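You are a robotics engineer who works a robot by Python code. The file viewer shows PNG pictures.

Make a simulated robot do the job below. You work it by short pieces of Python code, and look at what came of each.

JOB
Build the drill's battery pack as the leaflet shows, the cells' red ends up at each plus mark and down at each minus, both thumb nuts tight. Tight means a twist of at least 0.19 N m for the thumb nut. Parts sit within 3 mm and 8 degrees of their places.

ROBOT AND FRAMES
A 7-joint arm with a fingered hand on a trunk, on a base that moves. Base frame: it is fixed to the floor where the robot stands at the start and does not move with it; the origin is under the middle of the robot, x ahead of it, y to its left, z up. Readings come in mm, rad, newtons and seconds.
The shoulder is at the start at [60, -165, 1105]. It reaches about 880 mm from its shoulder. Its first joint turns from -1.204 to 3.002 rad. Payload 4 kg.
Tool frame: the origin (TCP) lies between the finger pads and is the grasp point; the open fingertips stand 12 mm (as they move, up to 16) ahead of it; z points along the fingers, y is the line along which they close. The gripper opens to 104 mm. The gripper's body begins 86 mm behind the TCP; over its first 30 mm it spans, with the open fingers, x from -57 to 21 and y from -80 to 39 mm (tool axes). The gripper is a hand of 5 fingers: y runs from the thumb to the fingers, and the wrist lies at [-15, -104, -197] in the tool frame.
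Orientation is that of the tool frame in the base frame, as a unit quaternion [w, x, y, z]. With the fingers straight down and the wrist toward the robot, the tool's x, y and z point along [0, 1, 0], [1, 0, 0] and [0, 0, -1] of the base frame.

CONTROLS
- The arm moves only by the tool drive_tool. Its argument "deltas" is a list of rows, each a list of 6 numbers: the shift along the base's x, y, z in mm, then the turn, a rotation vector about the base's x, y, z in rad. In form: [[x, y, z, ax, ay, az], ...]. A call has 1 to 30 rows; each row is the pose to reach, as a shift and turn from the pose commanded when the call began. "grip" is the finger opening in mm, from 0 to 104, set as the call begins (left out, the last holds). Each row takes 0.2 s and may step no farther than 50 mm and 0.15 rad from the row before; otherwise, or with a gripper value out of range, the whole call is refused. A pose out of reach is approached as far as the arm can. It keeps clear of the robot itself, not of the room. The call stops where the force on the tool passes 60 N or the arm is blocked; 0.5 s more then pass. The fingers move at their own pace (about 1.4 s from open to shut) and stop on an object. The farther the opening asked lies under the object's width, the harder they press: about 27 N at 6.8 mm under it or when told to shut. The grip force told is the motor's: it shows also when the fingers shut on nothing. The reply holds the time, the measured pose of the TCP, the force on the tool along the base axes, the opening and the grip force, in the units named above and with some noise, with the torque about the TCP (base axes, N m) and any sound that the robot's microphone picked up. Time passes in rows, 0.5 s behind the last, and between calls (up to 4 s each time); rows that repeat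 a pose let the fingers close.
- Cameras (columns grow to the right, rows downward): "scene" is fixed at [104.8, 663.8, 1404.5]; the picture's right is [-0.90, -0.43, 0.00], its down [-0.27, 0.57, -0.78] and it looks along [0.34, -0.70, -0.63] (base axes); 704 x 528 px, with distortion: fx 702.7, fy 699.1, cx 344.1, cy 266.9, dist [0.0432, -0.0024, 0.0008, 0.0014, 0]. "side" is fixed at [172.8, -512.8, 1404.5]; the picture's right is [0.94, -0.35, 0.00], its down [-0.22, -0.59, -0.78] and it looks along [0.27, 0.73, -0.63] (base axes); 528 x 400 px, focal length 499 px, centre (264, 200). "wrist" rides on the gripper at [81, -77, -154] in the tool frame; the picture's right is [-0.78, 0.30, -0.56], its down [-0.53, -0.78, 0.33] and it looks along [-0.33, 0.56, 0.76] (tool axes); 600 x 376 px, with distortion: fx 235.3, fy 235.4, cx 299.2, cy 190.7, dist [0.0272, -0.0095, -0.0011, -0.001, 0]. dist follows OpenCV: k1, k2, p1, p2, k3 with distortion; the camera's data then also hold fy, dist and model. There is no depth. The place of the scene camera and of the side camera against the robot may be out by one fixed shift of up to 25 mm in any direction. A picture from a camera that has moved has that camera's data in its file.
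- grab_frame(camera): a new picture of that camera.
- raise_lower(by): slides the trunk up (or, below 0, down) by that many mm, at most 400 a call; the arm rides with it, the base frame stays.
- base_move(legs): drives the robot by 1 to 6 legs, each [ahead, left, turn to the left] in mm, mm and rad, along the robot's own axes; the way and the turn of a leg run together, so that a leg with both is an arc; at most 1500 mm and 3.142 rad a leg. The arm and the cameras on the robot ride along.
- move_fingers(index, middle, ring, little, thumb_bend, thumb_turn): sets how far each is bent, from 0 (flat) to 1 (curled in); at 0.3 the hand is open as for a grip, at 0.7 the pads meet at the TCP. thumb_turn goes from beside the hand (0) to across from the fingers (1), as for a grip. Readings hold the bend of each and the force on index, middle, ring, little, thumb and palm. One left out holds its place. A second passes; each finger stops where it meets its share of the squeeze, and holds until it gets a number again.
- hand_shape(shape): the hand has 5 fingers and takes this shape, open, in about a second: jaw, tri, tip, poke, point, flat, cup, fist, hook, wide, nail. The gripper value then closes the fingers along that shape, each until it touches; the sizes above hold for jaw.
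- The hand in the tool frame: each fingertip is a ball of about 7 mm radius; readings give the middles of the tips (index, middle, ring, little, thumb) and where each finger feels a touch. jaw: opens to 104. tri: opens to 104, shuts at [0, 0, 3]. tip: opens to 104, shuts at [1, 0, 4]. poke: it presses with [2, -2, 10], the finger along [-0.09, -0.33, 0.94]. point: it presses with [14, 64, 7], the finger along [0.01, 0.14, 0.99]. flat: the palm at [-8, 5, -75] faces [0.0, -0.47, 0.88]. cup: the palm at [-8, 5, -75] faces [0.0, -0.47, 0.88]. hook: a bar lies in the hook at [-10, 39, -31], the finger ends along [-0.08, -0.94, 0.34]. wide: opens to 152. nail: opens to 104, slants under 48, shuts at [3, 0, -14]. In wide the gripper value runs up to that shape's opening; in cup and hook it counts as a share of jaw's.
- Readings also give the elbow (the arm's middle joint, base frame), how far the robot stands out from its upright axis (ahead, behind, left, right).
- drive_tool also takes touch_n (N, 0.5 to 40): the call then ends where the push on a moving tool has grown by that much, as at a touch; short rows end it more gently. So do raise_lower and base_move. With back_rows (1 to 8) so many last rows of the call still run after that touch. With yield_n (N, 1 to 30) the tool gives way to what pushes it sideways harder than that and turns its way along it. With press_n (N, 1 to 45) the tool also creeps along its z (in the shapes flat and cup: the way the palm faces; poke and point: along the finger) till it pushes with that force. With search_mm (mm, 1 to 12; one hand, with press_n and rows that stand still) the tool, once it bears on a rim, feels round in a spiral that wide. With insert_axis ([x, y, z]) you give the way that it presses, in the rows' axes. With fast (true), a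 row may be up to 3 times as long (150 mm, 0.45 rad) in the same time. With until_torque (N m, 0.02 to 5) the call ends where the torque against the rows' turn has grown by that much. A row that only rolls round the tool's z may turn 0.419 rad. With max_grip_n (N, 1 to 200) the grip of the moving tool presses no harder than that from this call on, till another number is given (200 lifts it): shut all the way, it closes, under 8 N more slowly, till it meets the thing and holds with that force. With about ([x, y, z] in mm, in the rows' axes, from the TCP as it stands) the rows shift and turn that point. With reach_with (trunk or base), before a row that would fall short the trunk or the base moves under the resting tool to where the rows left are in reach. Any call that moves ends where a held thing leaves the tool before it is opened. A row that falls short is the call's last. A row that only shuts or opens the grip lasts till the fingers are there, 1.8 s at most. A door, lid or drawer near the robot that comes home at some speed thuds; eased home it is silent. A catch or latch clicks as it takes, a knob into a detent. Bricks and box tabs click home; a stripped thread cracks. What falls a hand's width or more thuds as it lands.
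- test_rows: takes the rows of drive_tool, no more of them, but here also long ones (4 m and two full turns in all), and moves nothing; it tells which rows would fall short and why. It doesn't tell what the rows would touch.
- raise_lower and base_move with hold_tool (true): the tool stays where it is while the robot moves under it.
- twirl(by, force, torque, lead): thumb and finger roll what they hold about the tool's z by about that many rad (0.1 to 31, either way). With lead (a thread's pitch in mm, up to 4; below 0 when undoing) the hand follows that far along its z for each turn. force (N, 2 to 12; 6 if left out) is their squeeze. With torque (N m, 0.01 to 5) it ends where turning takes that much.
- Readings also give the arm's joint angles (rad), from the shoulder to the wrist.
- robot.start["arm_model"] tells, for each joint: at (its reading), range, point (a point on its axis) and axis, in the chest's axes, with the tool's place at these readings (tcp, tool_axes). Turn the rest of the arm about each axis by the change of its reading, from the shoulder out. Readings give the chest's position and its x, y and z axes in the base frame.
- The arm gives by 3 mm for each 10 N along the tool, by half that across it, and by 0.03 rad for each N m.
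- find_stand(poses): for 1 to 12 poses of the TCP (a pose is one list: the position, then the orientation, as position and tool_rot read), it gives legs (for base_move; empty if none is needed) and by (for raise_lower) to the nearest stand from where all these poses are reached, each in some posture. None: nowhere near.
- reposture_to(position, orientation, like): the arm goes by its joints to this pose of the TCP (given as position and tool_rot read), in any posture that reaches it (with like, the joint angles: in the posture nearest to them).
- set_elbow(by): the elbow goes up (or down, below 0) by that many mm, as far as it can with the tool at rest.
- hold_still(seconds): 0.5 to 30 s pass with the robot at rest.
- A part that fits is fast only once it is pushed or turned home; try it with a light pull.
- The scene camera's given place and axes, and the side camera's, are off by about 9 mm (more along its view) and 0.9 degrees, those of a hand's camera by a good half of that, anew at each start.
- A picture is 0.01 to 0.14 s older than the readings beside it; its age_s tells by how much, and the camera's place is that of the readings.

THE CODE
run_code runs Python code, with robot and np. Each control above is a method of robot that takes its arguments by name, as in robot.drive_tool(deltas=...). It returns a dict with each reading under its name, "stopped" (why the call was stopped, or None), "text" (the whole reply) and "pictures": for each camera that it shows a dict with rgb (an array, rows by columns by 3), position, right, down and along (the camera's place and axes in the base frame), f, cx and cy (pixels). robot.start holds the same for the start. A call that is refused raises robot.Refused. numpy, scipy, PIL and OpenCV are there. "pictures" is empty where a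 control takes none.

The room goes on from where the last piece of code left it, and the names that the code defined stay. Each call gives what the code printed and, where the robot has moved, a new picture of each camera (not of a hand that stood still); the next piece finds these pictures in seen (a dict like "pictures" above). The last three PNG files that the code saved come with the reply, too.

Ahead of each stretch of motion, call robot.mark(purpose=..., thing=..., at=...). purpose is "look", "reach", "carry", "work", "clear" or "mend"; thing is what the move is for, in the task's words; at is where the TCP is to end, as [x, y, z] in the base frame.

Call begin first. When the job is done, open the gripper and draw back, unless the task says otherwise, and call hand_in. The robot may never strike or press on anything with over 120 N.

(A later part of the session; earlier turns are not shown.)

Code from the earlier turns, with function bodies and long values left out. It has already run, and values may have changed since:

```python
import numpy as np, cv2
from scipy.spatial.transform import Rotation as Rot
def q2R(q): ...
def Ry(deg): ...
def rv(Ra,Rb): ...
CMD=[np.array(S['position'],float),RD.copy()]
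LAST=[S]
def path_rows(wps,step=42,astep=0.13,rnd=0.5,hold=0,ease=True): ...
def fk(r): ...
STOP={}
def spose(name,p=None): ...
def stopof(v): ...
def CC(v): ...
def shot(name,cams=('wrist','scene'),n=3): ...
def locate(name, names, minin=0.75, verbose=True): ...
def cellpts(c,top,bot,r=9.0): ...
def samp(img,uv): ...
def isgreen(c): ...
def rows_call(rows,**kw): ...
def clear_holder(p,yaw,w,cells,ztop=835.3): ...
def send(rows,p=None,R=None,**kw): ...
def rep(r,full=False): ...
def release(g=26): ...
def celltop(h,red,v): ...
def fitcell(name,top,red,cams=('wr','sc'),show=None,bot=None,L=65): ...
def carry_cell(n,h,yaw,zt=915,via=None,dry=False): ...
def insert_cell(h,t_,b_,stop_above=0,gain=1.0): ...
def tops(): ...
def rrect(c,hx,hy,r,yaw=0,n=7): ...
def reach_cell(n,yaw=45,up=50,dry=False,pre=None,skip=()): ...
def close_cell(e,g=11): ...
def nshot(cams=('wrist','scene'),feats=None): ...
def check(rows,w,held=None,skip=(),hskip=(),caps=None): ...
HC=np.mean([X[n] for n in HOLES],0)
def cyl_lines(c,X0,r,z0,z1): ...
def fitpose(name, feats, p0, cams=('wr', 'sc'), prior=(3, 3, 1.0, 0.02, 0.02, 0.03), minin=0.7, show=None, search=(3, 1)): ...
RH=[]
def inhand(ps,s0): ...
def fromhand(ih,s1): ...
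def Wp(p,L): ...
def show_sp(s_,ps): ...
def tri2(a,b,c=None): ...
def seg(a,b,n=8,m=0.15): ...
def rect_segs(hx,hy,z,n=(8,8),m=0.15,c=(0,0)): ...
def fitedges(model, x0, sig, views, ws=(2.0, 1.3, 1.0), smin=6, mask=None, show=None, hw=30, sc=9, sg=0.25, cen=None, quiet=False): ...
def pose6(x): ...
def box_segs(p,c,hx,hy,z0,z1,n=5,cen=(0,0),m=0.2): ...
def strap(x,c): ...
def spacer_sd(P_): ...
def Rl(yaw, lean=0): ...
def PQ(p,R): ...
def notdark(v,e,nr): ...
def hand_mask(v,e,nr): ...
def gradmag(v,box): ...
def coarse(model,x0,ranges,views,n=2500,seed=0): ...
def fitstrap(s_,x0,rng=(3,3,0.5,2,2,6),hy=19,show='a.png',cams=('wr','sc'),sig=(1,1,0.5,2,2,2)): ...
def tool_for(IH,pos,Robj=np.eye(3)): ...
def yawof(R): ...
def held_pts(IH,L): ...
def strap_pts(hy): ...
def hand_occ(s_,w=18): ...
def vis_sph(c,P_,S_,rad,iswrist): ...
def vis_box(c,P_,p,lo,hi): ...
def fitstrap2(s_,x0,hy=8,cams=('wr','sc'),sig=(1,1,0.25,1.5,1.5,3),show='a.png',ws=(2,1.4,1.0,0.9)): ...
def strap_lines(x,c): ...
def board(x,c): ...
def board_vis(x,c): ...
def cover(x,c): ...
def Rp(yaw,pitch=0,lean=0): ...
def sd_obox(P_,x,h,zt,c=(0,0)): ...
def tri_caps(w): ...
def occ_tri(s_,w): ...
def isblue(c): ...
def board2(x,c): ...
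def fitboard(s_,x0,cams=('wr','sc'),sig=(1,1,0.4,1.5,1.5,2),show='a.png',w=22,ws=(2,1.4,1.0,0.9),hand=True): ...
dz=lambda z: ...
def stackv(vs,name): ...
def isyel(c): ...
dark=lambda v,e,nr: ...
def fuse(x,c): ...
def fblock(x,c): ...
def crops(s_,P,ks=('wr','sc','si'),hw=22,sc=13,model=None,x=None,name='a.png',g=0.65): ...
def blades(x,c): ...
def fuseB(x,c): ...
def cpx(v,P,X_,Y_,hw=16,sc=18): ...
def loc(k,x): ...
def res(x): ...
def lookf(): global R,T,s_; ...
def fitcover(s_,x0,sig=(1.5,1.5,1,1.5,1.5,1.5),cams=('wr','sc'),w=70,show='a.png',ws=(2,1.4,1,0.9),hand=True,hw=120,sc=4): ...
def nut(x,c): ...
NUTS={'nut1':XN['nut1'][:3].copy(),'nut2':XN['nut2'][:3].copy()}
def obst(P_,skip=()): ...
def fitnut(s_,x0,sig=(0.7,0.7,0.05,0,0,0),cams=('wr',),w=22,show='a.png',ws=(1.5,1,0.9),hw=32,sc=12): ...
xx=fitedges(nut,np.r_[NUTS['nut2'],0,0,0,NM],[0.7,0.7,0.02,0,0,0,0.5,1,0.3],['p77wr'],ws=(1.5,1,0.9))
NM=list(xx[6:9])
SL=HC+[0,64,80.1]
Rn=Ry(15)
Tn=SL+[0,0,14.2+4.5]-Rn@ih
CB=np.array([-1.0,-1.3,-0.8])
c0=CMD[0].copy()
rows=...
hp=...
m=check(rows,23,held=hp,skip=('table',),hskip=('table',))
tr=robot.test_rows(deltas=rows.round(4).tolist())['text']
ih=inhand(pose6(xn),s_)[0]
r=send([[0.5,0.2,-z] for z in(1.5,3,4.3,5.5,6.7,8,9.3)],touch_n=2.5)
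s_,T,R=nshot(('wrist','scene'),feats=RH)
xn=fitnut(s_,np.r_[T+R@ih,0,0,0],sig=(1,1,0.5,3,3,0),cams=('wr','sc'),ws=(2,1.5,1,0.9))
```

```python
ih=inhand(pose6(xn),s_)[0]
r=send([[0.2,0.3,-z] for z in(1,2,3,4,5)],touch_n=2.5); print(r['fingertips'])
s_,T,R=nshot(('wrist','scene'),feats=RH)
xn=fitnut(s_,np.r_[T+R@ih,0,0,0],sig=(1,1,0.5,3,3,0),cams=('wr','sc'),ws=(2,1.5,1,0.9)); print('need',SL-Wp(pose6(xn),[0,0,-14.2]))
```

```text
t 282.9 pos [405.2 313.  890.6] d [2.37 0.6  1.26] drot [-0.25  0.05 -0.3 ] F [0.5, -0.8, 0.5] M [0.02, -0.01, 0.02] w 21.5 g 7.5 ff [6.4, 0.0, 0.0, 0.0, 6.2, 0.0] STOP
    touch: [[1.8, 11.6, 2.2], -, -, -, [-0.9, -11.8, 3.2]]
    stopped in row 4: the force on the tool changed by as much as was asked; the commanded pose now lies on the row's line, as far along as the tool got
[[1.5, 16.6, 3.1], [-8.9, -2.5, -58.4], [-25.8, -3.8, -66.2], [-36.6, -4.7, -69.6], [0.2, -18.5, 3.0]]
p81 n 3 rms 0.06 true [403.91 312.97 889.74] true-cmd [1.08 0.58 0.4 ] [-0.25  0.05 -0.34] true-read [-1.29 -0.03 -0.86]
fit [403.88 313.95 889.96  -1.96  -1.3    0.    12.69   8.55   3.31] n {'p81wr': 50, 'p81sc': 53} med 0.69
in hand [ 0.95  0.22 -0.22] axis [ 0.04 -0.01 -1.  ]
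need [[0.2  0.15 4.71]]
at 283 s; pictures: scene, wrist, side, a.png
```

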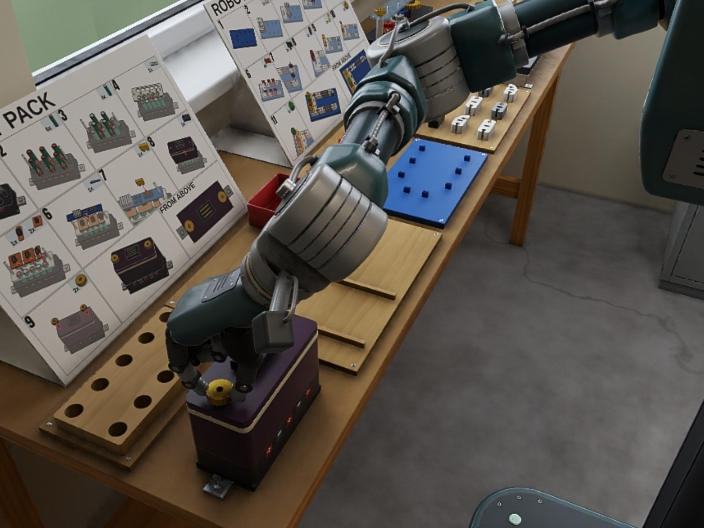

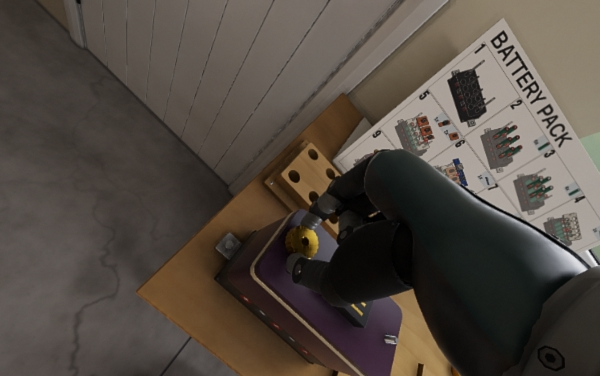

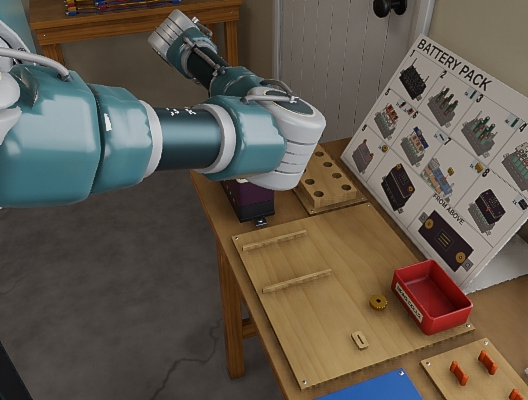

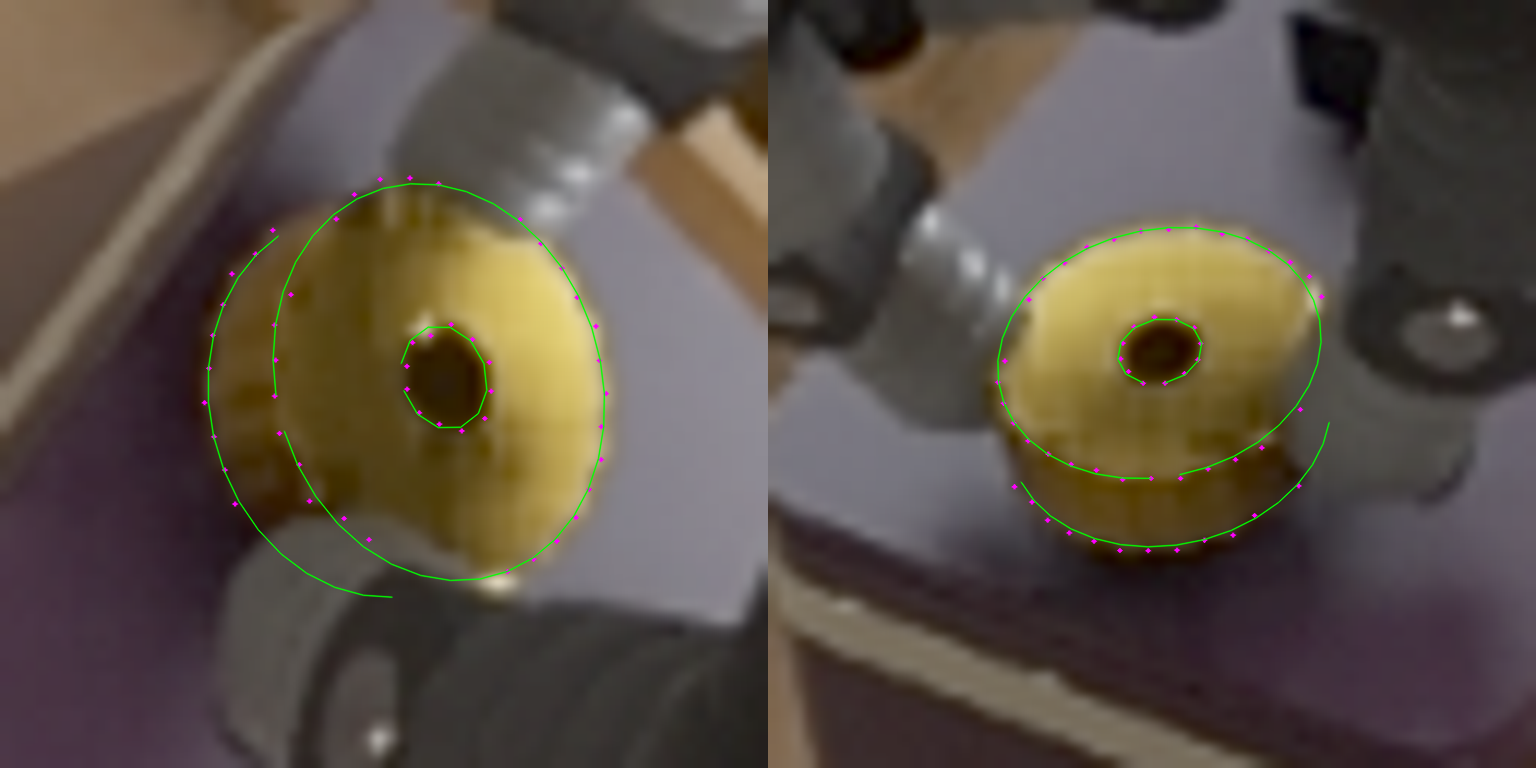

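```python
robot.mark(purpose='work',thing='thumb nut',at=[404.2,313.3,886.3])
r=robot.twirl(by=6.3,force=6,torque=0.1,lead=1.0); rep(r); print(r['fingertips'],r['stopped'])
s_,T,R=nshot(('wrist','scene'),feats=RH)
xn=fitnut(s_,np.r_[SL[:2],889,0,0,0],sig=(0.7,0.7,1,3,3,0),cams=('wr','sc'),ws=(2,1.5,1,0.9),w=28)
```

```text
t 301.5 pos [403.2 312.8 887.9] d [ 0.37  0.4  -1.44] drot [-0.25  0.05 -0.14] F [0.1, 0.9, 0.1] M [-0.01, 0.01, -0.02] w 29.6 g 0.0 ff [0.1, 0.1, 0.1, 0.1, 0.1, 0.0] 
    fingers rolled: 6.283
    strokes: 9
[[4.9, 21.5, 4.3], [-9.1, -2.4, -51.3], [-24.9, -5.9, -58.6], [-36.6, -5.9, -64.4], [-5.4, -22.2, 2.9]] None
p82 n 3 rms 0.08 true [403.94 313.33 888.13] true-cmd [ 1.11  0.94 -1.21] [-0.18 -0.01 -0.28] true-read [0.74 0.53 0.23]
fit [403.83 313.88 888.8   -1.08  -1.96   0.    12.69   8.55   3.31] n {'p82wr': 55, 'p82sc': 60} med 0.69
in hand [ 0.55  0.04 -0.67] axis [ 0.02 -0.03 -1.  ]
at 301 s; pictures: scene, wrist, side, a.png
```

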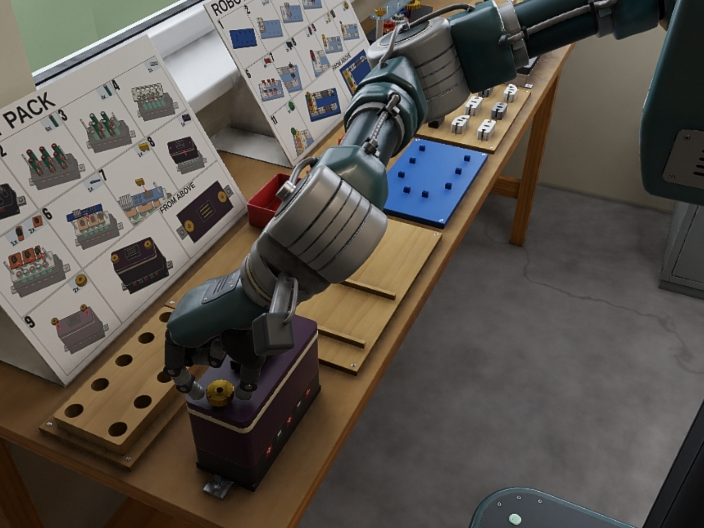

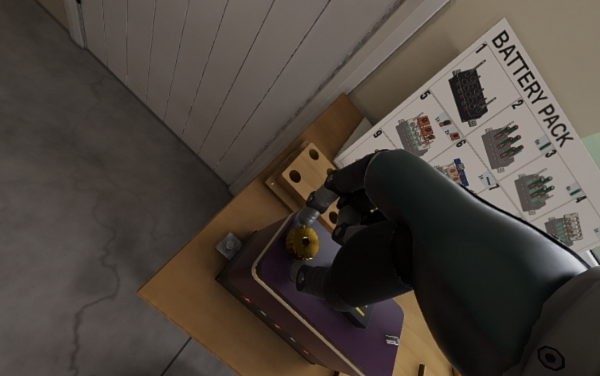

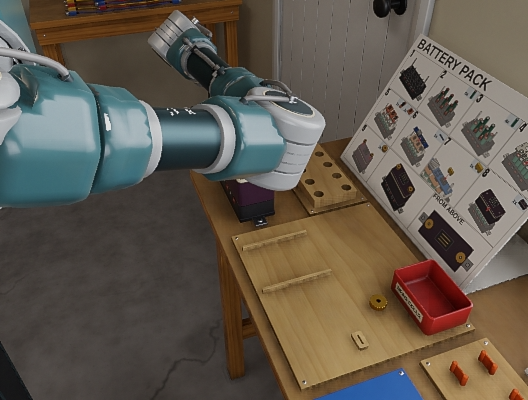

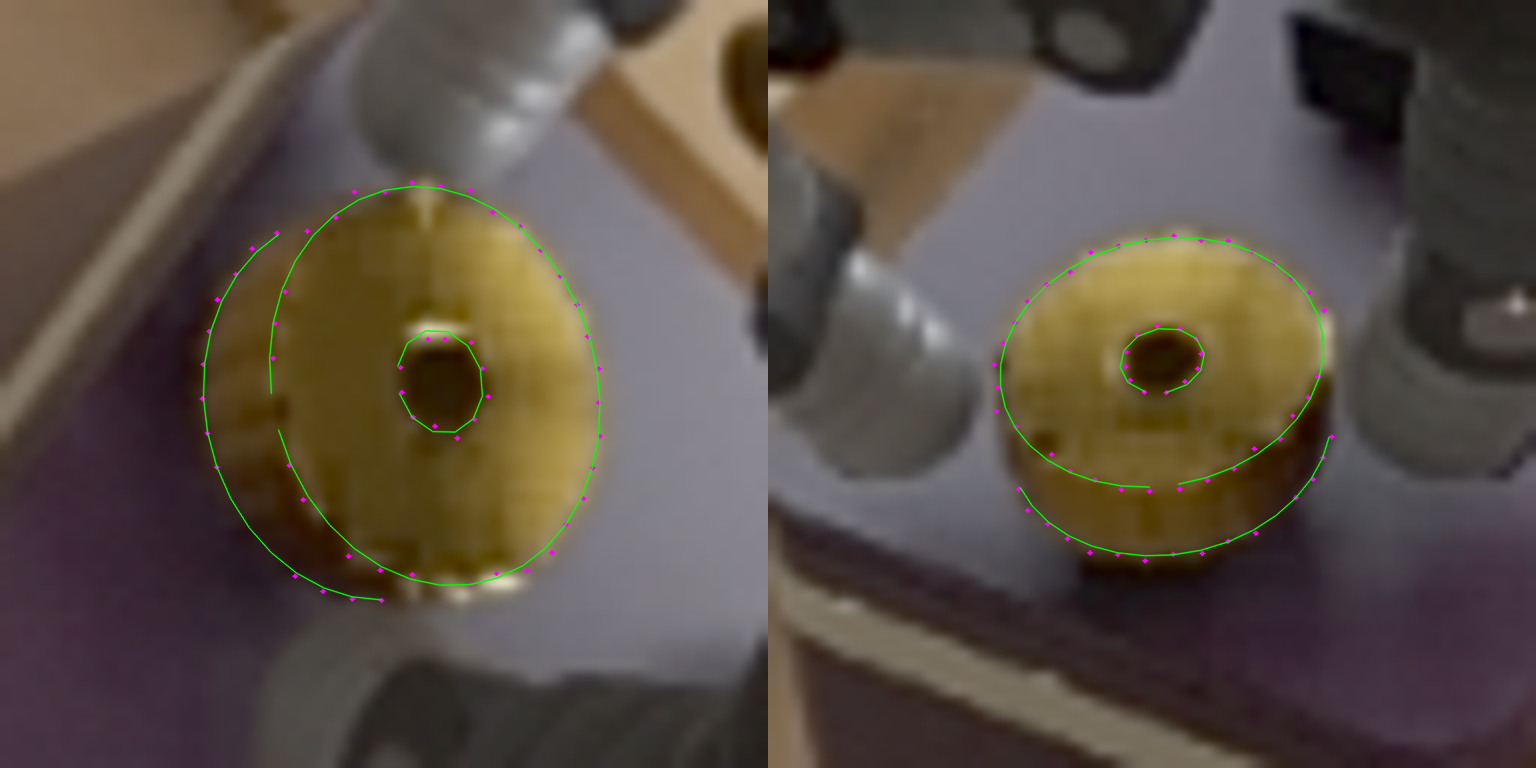

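```python
r=robot.twirl(by=20,force=6,torque=0.1,lead=0.9); rep(r); print(r['fingertips'],r['stopped'])
s_,T,R=nshot(('wrist','scene'),feats=RH)
xn=fitnut(s_,np.r_[403.9,313.8,886.5,0,0,0],sig=(0.7,0.7,1,3,3,0),cams=('wr','sc'),ws=(2,1.5,1,0.9),w=28)
```

```text
t 375.9 pos [405.2 313.7 882. ] d [ 2.37  1.3  -7.34] drot [-0.15  0.43 88.89] F [0.1, 0.7, -0.1] M [0.0, 0.0, 0.01] w 29.6 g 0.1 ff [0.0, 0.0, 0.0, 0.1, 0.6, 0.1] STOP
    mean force: [-0.13, 0.06, 0.9]
    touch: [-, -, -, -, [-0.1, -28.2, 12.2]]
    fingers rolled: 16.965
    strokes: 26
    stopped: the twist at the wrist rose to the torque asked for
[[1.0, 20.9, 4.4], [-9.2, -2.5, -58.3], [-24.9, -5.6, -65.9], [-37.0, -5.9, -70.6], [-3.3, -25.4, 3.4]] the twist at the wrist rose to the torque asked for
p83 n 2 rms 0.11 true [404.55 314.67 882.92] true-cmd [ 1.72  2.27 -6.42] [-0.15  0.36 88.76] true-read [-0.65  0.97  0.92]
fit [404.2  313.35 885.55   1.07  -2.68   0.    12.69   8.55   3.31] n {'p83wr': 54, 'p83sc': 27} med 0.8
in hand [ 0.66 -1.21 -2.63] axis [ 0.05 -0.01 -1.  ]
at 376 s; pictures: scene, wrist, side, a.png
```

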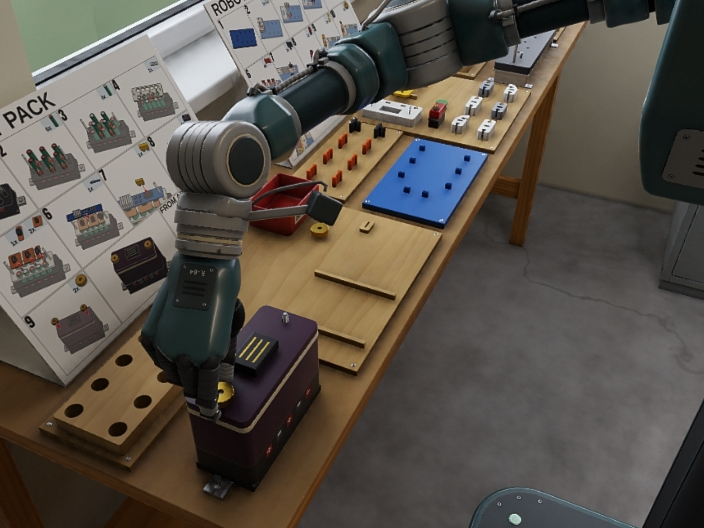

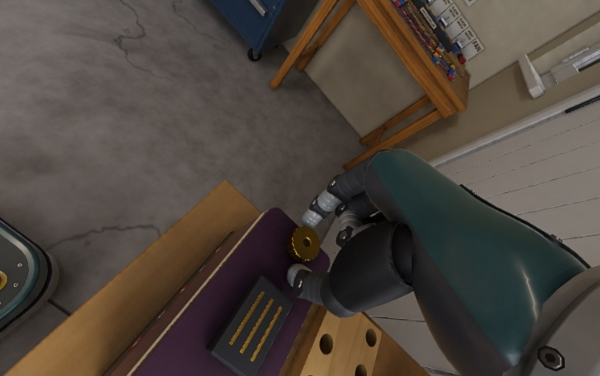

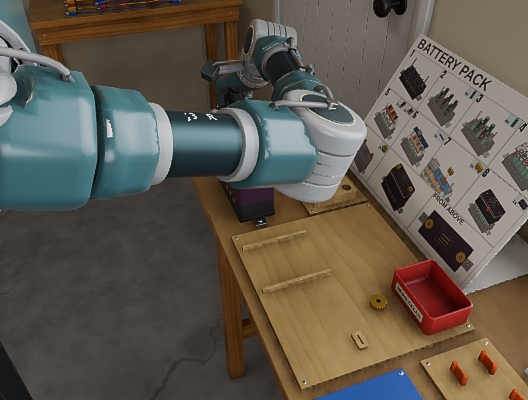

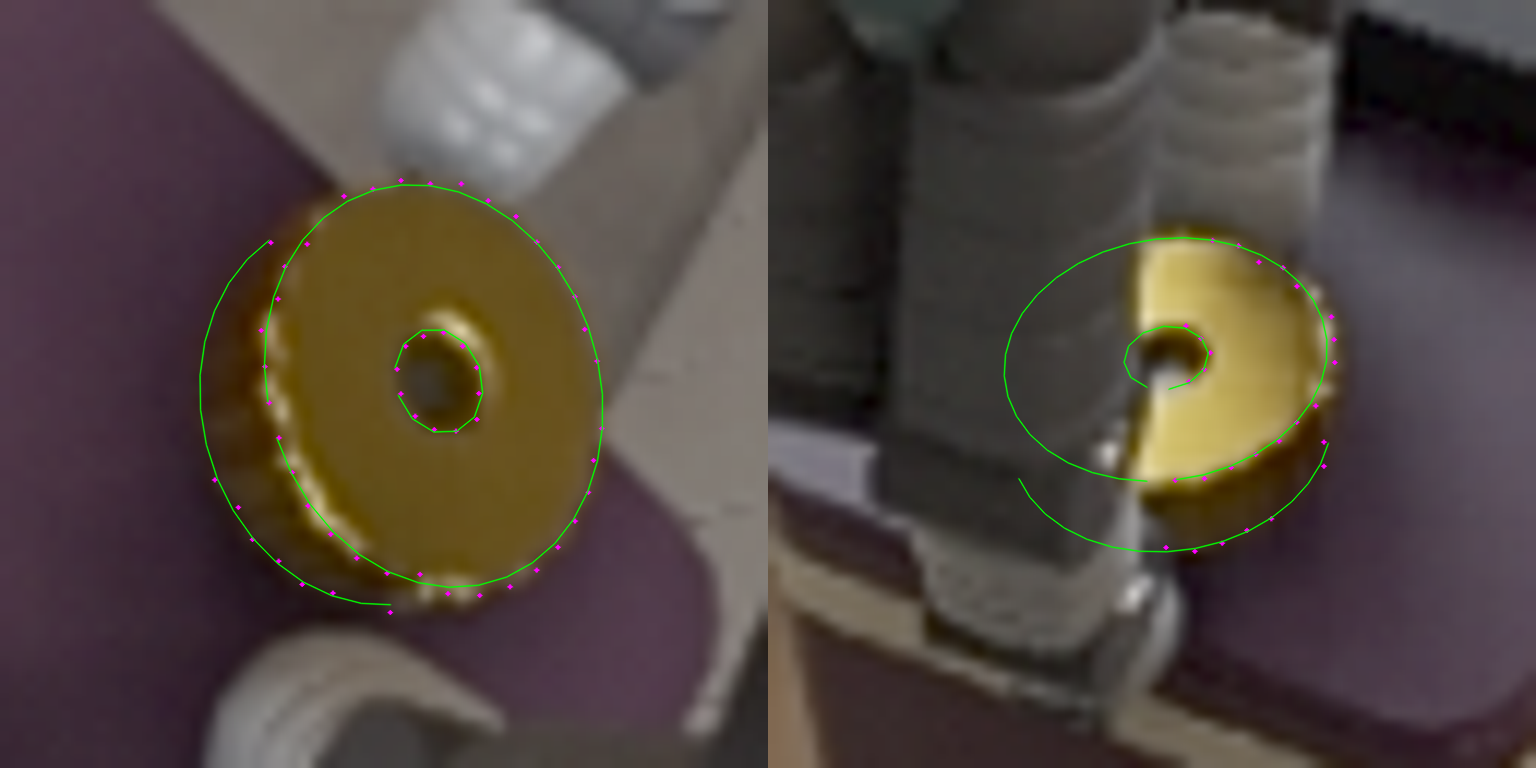

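```python
print([l for l in r['text'].split('\n') if l.startswith('joints allow')])
CMD[0]=T-np.array([1.2,1.0,0.3]); CMD[1]=R.copy()
sft=R@[0.4,-0.6,0]+[0,0,2.7]
r=send([sft]*2)
r=send([[0]*6]*4,grip=0,max_grip_n=20); print(r['fingertips'])
s_,T,R=nshot(('wrist','scene'),feats=RH)
xn=fitnut(s_,np.r_[404.2,313.5,885.9,0,0,0],sig=(0.7,0.7,0.3,1,1,0),cams=('wr','sc'),ws=(2,1.5,1,0.9),w=20)
```

```text
[]
t 376.8 pos [403.9 313.8 885.9] d [0.8  0.81 0.58] drot [-0.04  0.05  0.13] F [-0.2, 0.9, -0.1] M [0.0, 0.01, -0.02] w 25.9 g 0.2 ff [0.1, 0.0, 0.0, 0.0, 0.0, 0.0] 
t 378.5 pos [404.4 313.6 885.4] d [1.3  0.61 0.08] drot [0.07 0.06 0.13] F [2.8, 0.3, 0.0] M [0.04, 0.0, 0.03] w 17.3 g 19.9 ff [17.9, 0.1, 0.1, 0.1, 19.0, 0.0] 
    mean force: [0.78, 0.21, 0.25]
    touch: [[1.1, 12.3, 3.7], -, -, -, [1.2, -13.2, 2.4]]
[[2.1, 16.2, 4.2], [-8.1, -3.0, -56.9], [-25.4, -7.2, -63.8], [-36.1, -6.5, -70.0], [-0.9, -16.5, 3.2]]
p84 n 2 rms 0.09 true [405.05 313.79 885.72] true-cmd [1.95 0.8  0.39] [0.11 0.08 0.02] true-read [0.65 0.19 0.32]
fit [404.06 313.35 885.66   1.37  -2.25   0.    12.69   8.55   3.31] n {'p84wr': 40, 'p84sc': 21} med 0.8
in hand [ 1.07 -0.19  0.06] axis [ 0.05 -0.02 -1.  ]
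at 378 s; pictures: scene, wrist, side, a.png
```

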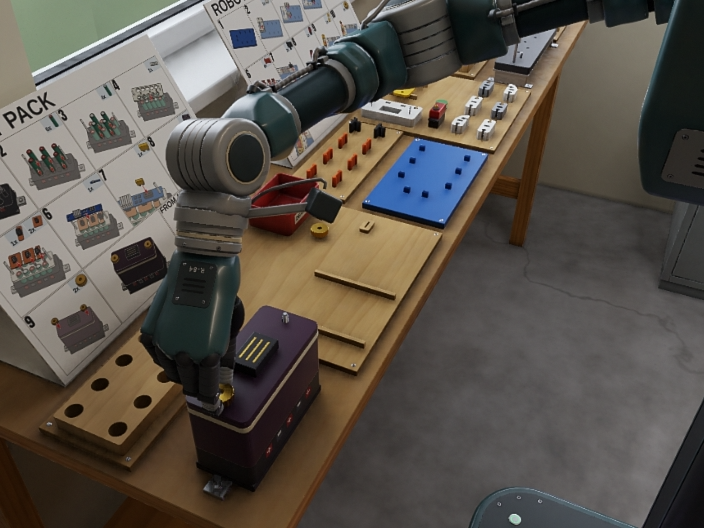

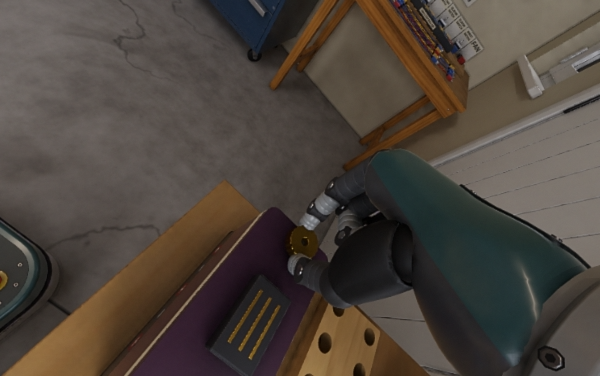

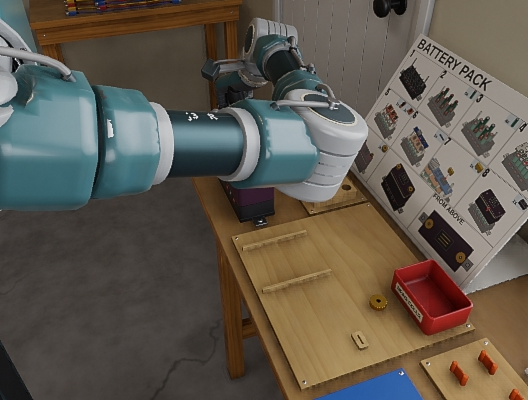

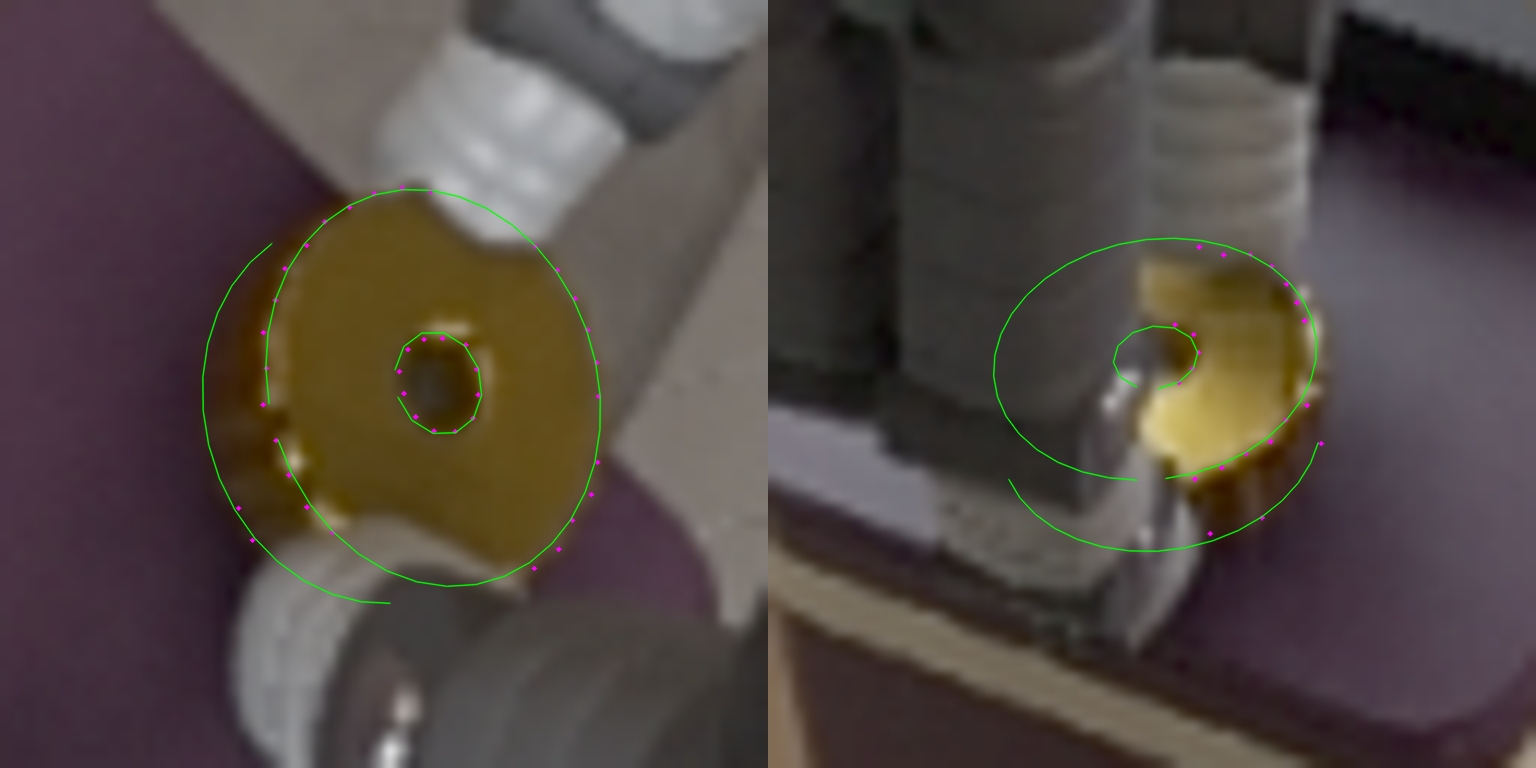

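```python
y0=yawof(q2R(r['tool_rot']))
rows=[[0,0,0,0,0,-0.04*(i+1)] for i in range(26)]
r=robot.drive_tool(deltas=rows,until_torque=0.24,about=[-0.6,-0.3,0]); CMD[1]=q2R(r['tool_rot']); rep(r); print(r['fingertips'],'turned',yawof(CMD[1])-y0)
s_,T,R=nshot(('wrist','scene'),feats=RH)
crops(s_,T,ks=('wr','sc'),hw=32,sc=12)
```

```text
t 386.4 pos [395.9 318.7 885.5] d [-7.2   5.71  0.18] drot [0. 0. 0.] F [-11.9, 10.2, -0.7] M [0.09, 0.06, 0.09] w 14.6 g 19.9 ff [19.8, 0.1, 0.0, 0.1, 15.5, 0.1] 
    touch: [[-2.0, 11.2, 6.0], -, -, -, [-0.4, -8.1, 1.8]]
[[1.9, 10.2, 3.2], [-8.4, -2.9, -58.5], [-25.0, -4.1, -65.5], [-35.9, -6.4, -70.4], [1.0, -12.1, 1.5]] turned -58.71134537208607
p85 n 2 rms 0.01 true [396.06 319.58 884.8 ] true-cmd [-7.04  6.59 -0.52] [ 0.11  0.04 -0.02] true-read [ 0.16  0.88 -0.7 ]
at 386 s; pictures: scene, wrist, side, a.png
```

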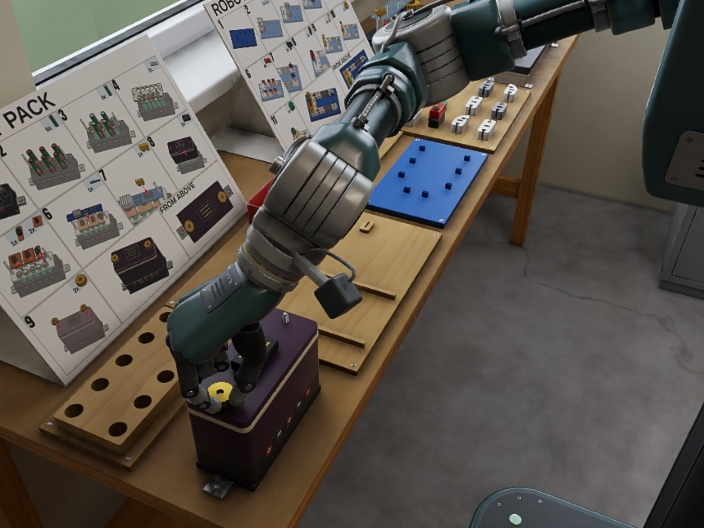

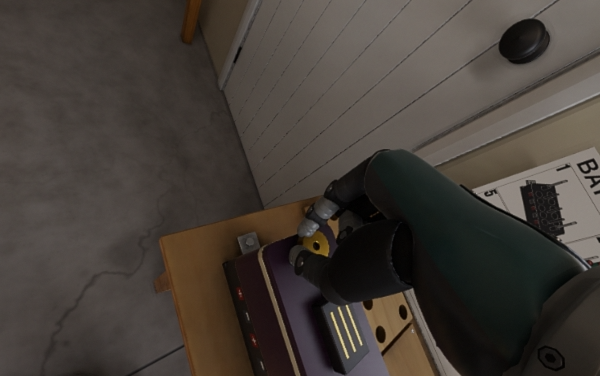

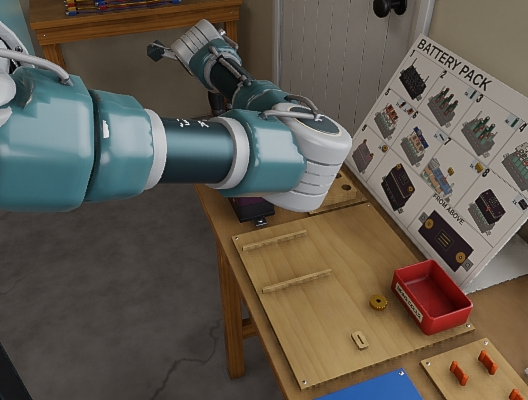

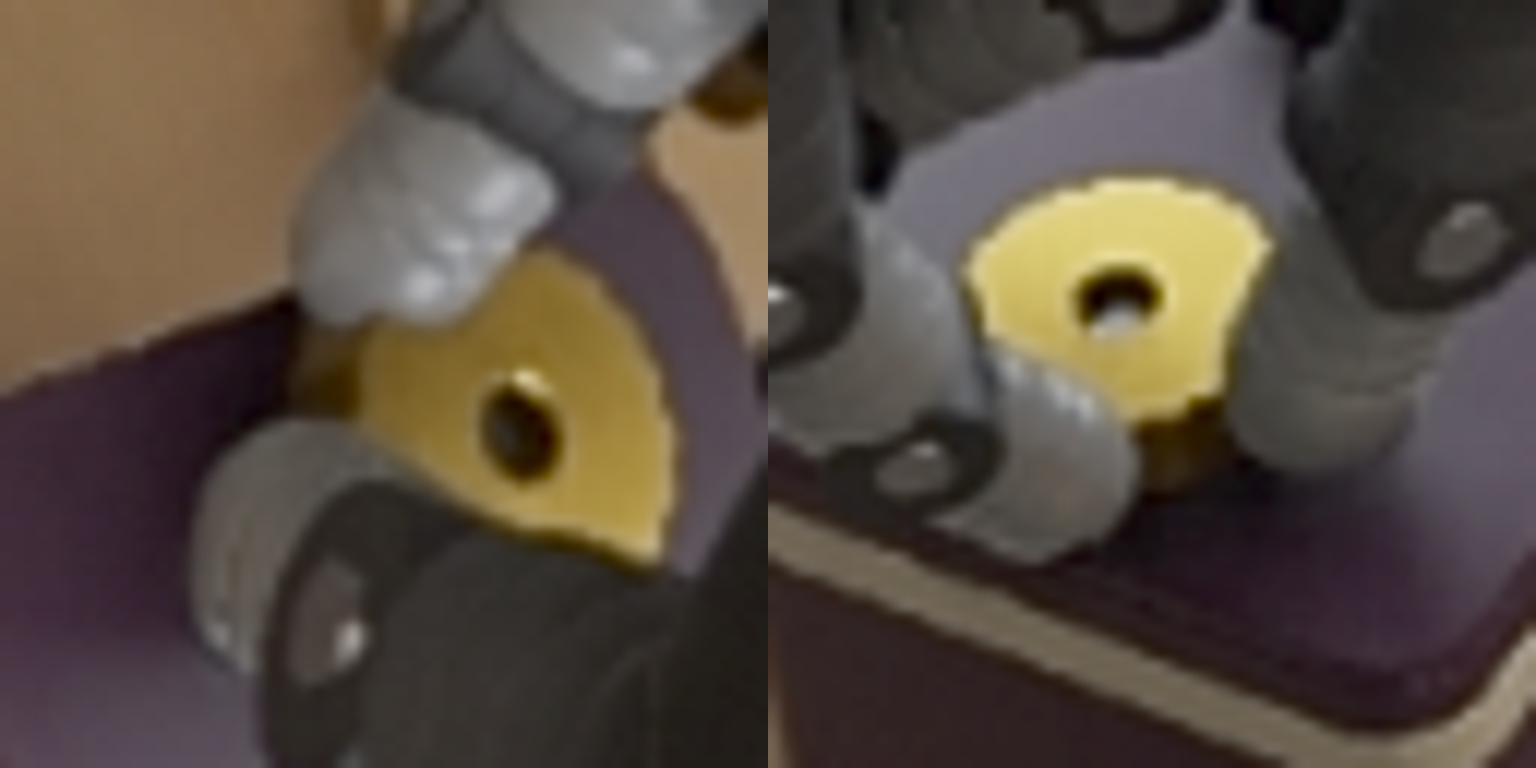

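```python
robot.mark(purpose='mend',thing='thumb nut',at=[404.3,313.6,885.8])
NUTS['nutL']=np.array([404.2,313.55,885.9])
Rg=Ry(60); d=rv(CMD[1],Rg)
r=send([dz(0),dz(0),dz(4),np.r_[0,0,13,d*0.4],np.r_[0,0,21,d*0.8],np.r_[0,0,23,d]],grip=38)
r=robot.hand_shape(shape='tri'); rep(r)
s_,T,R=nshot(('wrist','scene'),feats=RH)
xn=fitnut(s_,np.r_[404.2,313.5,885.9,0,0,0],sig=(0.7,0.7,0.7,1,1,0),cams=('wr','sc'),ws=(2,1.5,1,0.9),w=100)
```

```text
t 389.8 pos [403.7 312.3 909.3] d [ 0.6  -0.69  0.98] drot [-0.56 -0.32 -0.85] F [-0.9, -0.2, -0.5] M [0.01, 0.03, -0.01] w 38.9 g 0.1 ff [0.0, 0.0, 0.1, 0.0, 0.0, 0.1] 
t 390.7 pos [403.7 312.3 909. ] d [ 0.6  -0.69  0.68] drot [-0.45 -0.35 -0.96] F [-1.0, -0.2, 0.1] M [0.0, -0.01, 0.03] w 102.4 g 0.0 ff [0.0, 0.0, 0.0, 0.0, 0.0, 0.0] 
p86 n 4 rms 0.05 true [403.6  312.65 908.56] true-cmd [ 0.5  -0.34  0.24] [-0.45 -0.3  -1.07] true-read [-0.1   0.35 -0.44]
fit [404.32 313.37 885.25   0.03  -1.61   0.    12.69   8.55   3.31] n {'p86wr': 56, 'p86sc': 64} med 0.72
in hand [-0.05  1.08 23.31] axis [ 0.01 -0.02 -1.  ]
at 391 s; pictures: scene, wrist, side, a.png
```

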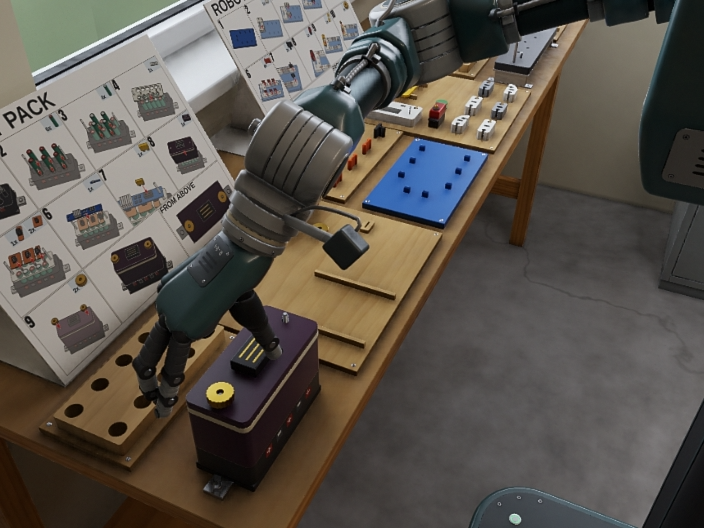

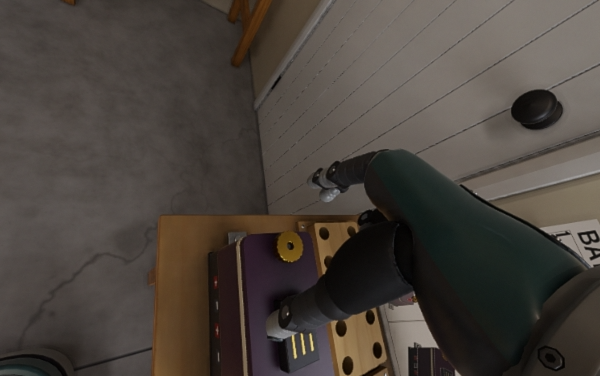

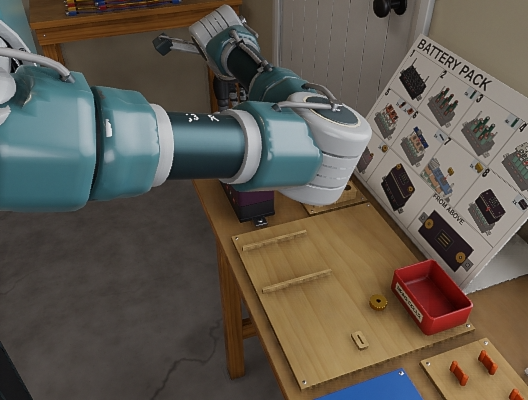

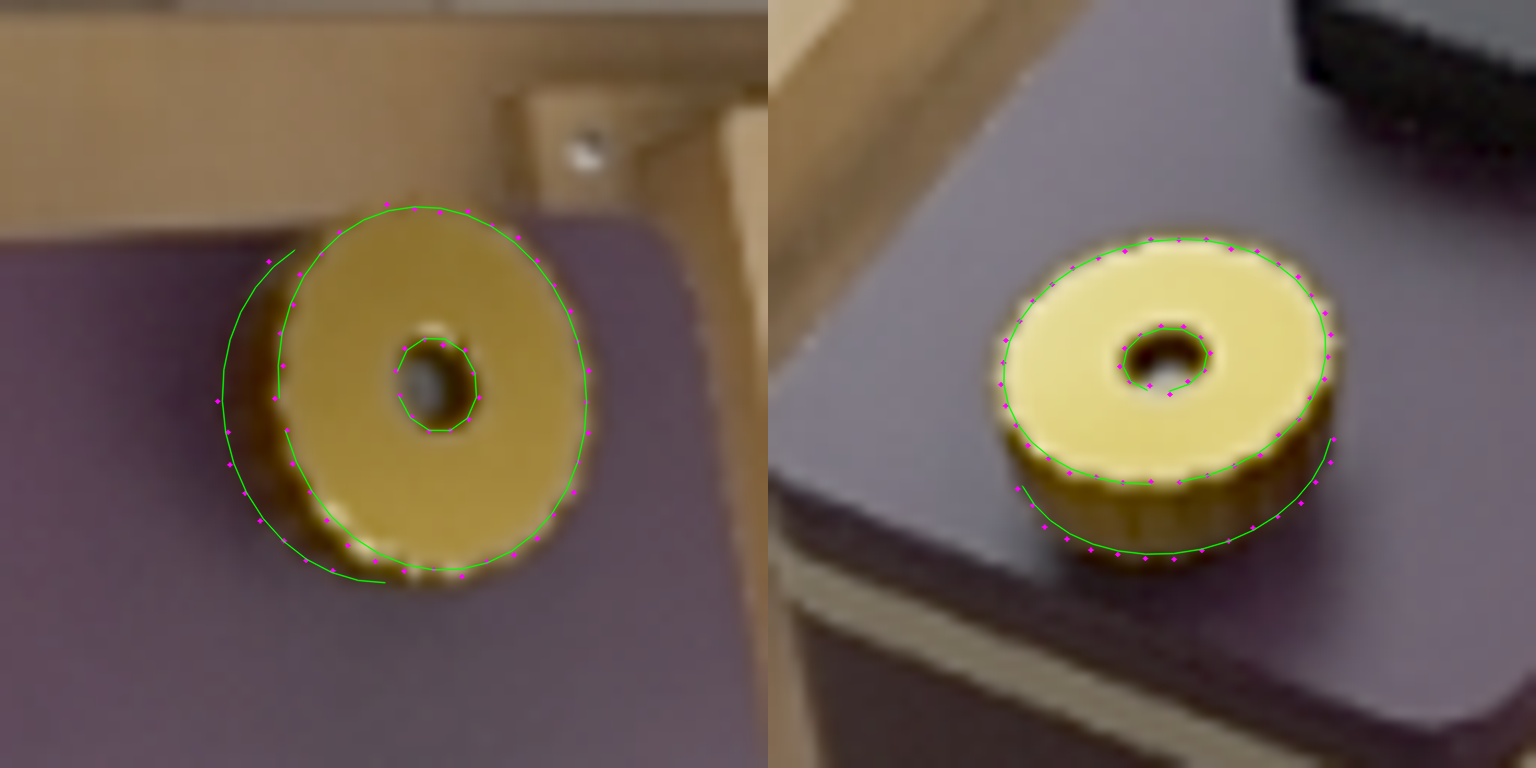

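```python
NUTS['nutL']=np.array([404.3,313.45,885.3])
Rg=Ry(59); Tg=NUTS['nutL']+[0,0,0.1]-Rg@[-0.2,0.6,0]
d=np.r_[Tg-T,rv(R,Rg)]; print(d[:3],np.degrees(d[3:]))
rows=[np.r_[d[:2]*min(1,f*3),d[2]*f,d[3:]*min(1,f*3)] for f in(0.04,0.13,0.27,0.46,0.7,0.9,1)]
r=send(rows,grip=35,touch_n=4); print(r['fingertips'])
r=send([[0]*6]*4,grip=0,max_grip_n=27); print(r['fingertips'])
s_,T,R=nshot(('wrist','scene'),feats=RH)
xn=fitnut(s_,np.r_[NUTS['nutL'],0,0,0],sig=(0.7,0.7,0.1,0,0,0),cams=('wr',),w=20)
```

```text
[  0.22   0.38 -23.16] [0.46 0.3  0.07]
t 392.5 pos [404.4 313.6 885.1] d [ 1.08  0.23 -0.06] drot [-0.6  -0.38 -1.03] F [1.0, 0.3, -0.5] M [-0.02, -0.02, -0.01] w 34.1 g 0.1 ff [0.0, 0.1, 0.0, 0.1, 0.0, 0.0] 
[[9.2, 23.8, 4.0], [-9.5, 24.1, 4.3], [-25.0, -7.7, -54.9], [-35.9, -7.7, -61.1], [0.2, -26.7, 3.5]]
t 394.2 pos [403.1 312.3 885. ] d [-0.22 -1.07 -0.16] drot [-0.46 -0.3  -0.92] F [0.3, -1.7, -0.4] M [-0.01, -0.01, 0.0] w 15.3 g 21.9 ff [12.4, 15.3, 0.0, 0.1, 24.8, 0.0] 
    mean force: [-0.1, -0.53, 0.07]
    touch: [[5.7, 11.6, 3.7], [-6.0, 10.9, 3.8], -, -, [-0.4, -12.3, 3.5]]
[[9.4, 15.1, 2.7], [-7.5, 15.6, 3.8], [-24.6, -7.2, -60.9], [-36.4, -8.6, -67.0], [-0.2, -16.3, 2.4]]
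p87 n 4 rms 0.05 true [403.77 313.04 885.07] true-cmd [ 0.45 -0.34 -0.09] [-0.49 -0.31 -1.08] true-read [0.67 0.74 0.07]
fit [404.11 313.36 885.33   0.     0.     0.    12.69   8.55   3.31] n {'p87wr': 42} med 0.98
in hand [-0.13  0.45 -0.26] axis [-0. -0. -1.]
at 394 s; pictures: scene, wrist, side, a.png
```

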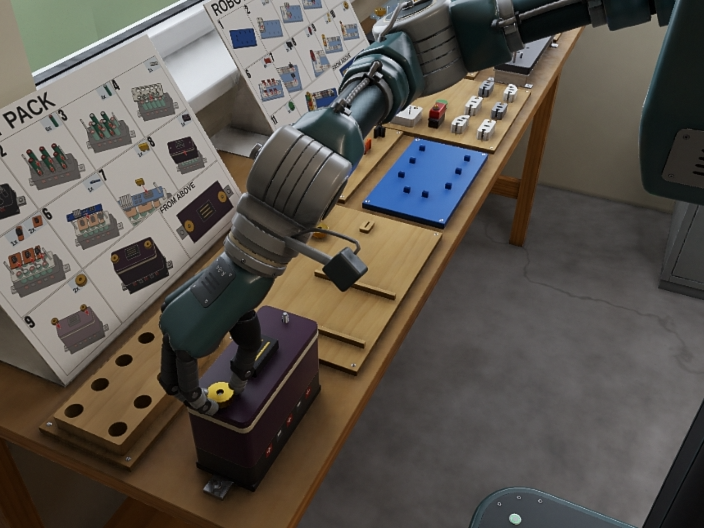

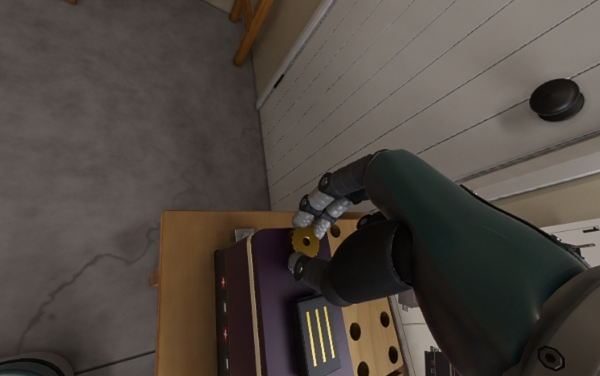

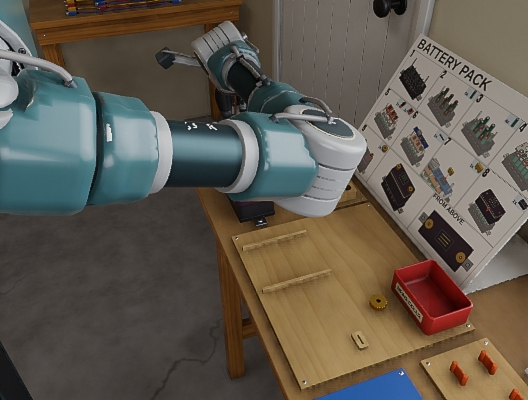

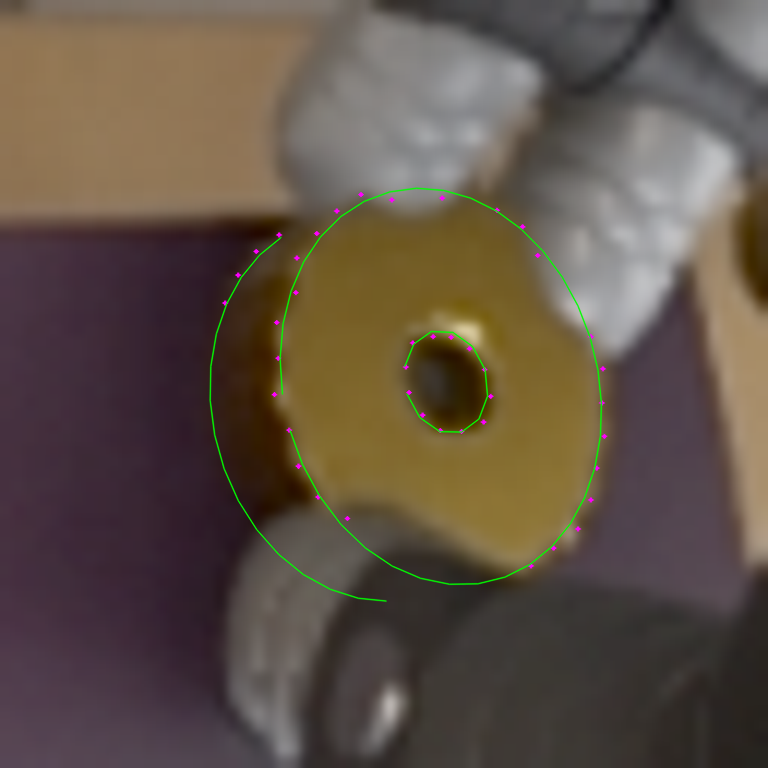

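```python
def turn(n,st=0.04,ut=0.26,about=(0.3,0.3,0)):
    y0=yawof(q2R(LAST[0]['tool_rot']))
    rows=[[0,0,0,0,0,-st*(i+1)] for i in range(n)]
    r=robot.drive_tool(deltas=rows,until_torque=ut,about=list(about))
    y1=yawof(q2R(r['tool_rot']))
    CMD[1]=Rot.from_euler('z',np.radians(y1-y0) if r['stopped'] else -st*n).as_matrix()@CMD[1]
    rep(r); print(r['fingertips'],'turned',y1-y0,'yaw',y1); return r
r=turn(9)
s_,T,R=nshot(('wrist','scene'),feats=RH)
crops(s_,T,ks=('wr','sc'),hw=32,sc=12)
```

```text
t 398.3 pos [402.6 312.7 885.3] d [-0.72 -0.67  0.14] drot [-0.74 -0.28 -0.37] F [0.4, -1.8, 0.5] M [0.02, 0.0, 0.21] w 13.5 g 26.5 ff [15.2, 11.7, 0.0, 0.0, 28.0, 0.0] 
    touch: [[6.8, 10.3, 4.1], [-9.0, 10.5, 4.6], -, -, [-1.2, -12.6, 2.8]]
[[7.7, 15.1, 3.3], [-10.7, 14.1, 3.9], [-25.1, -4.1, -64.9], [-37.0, -5.1, -70.1], [-2.6, -15.5, 2.8]] turned -20.074760390595486 yaw 39.07329886536837
p88 n 2 rms 0.03 true [403.14 313.19 885.33] true-cmd [-0.18 -0.19  0.16] [-0.64 -0.25 -0.36] true-read [0.54 0.49 0.03]
at 398 s; pictures: scene, wrist, side, a.png
```

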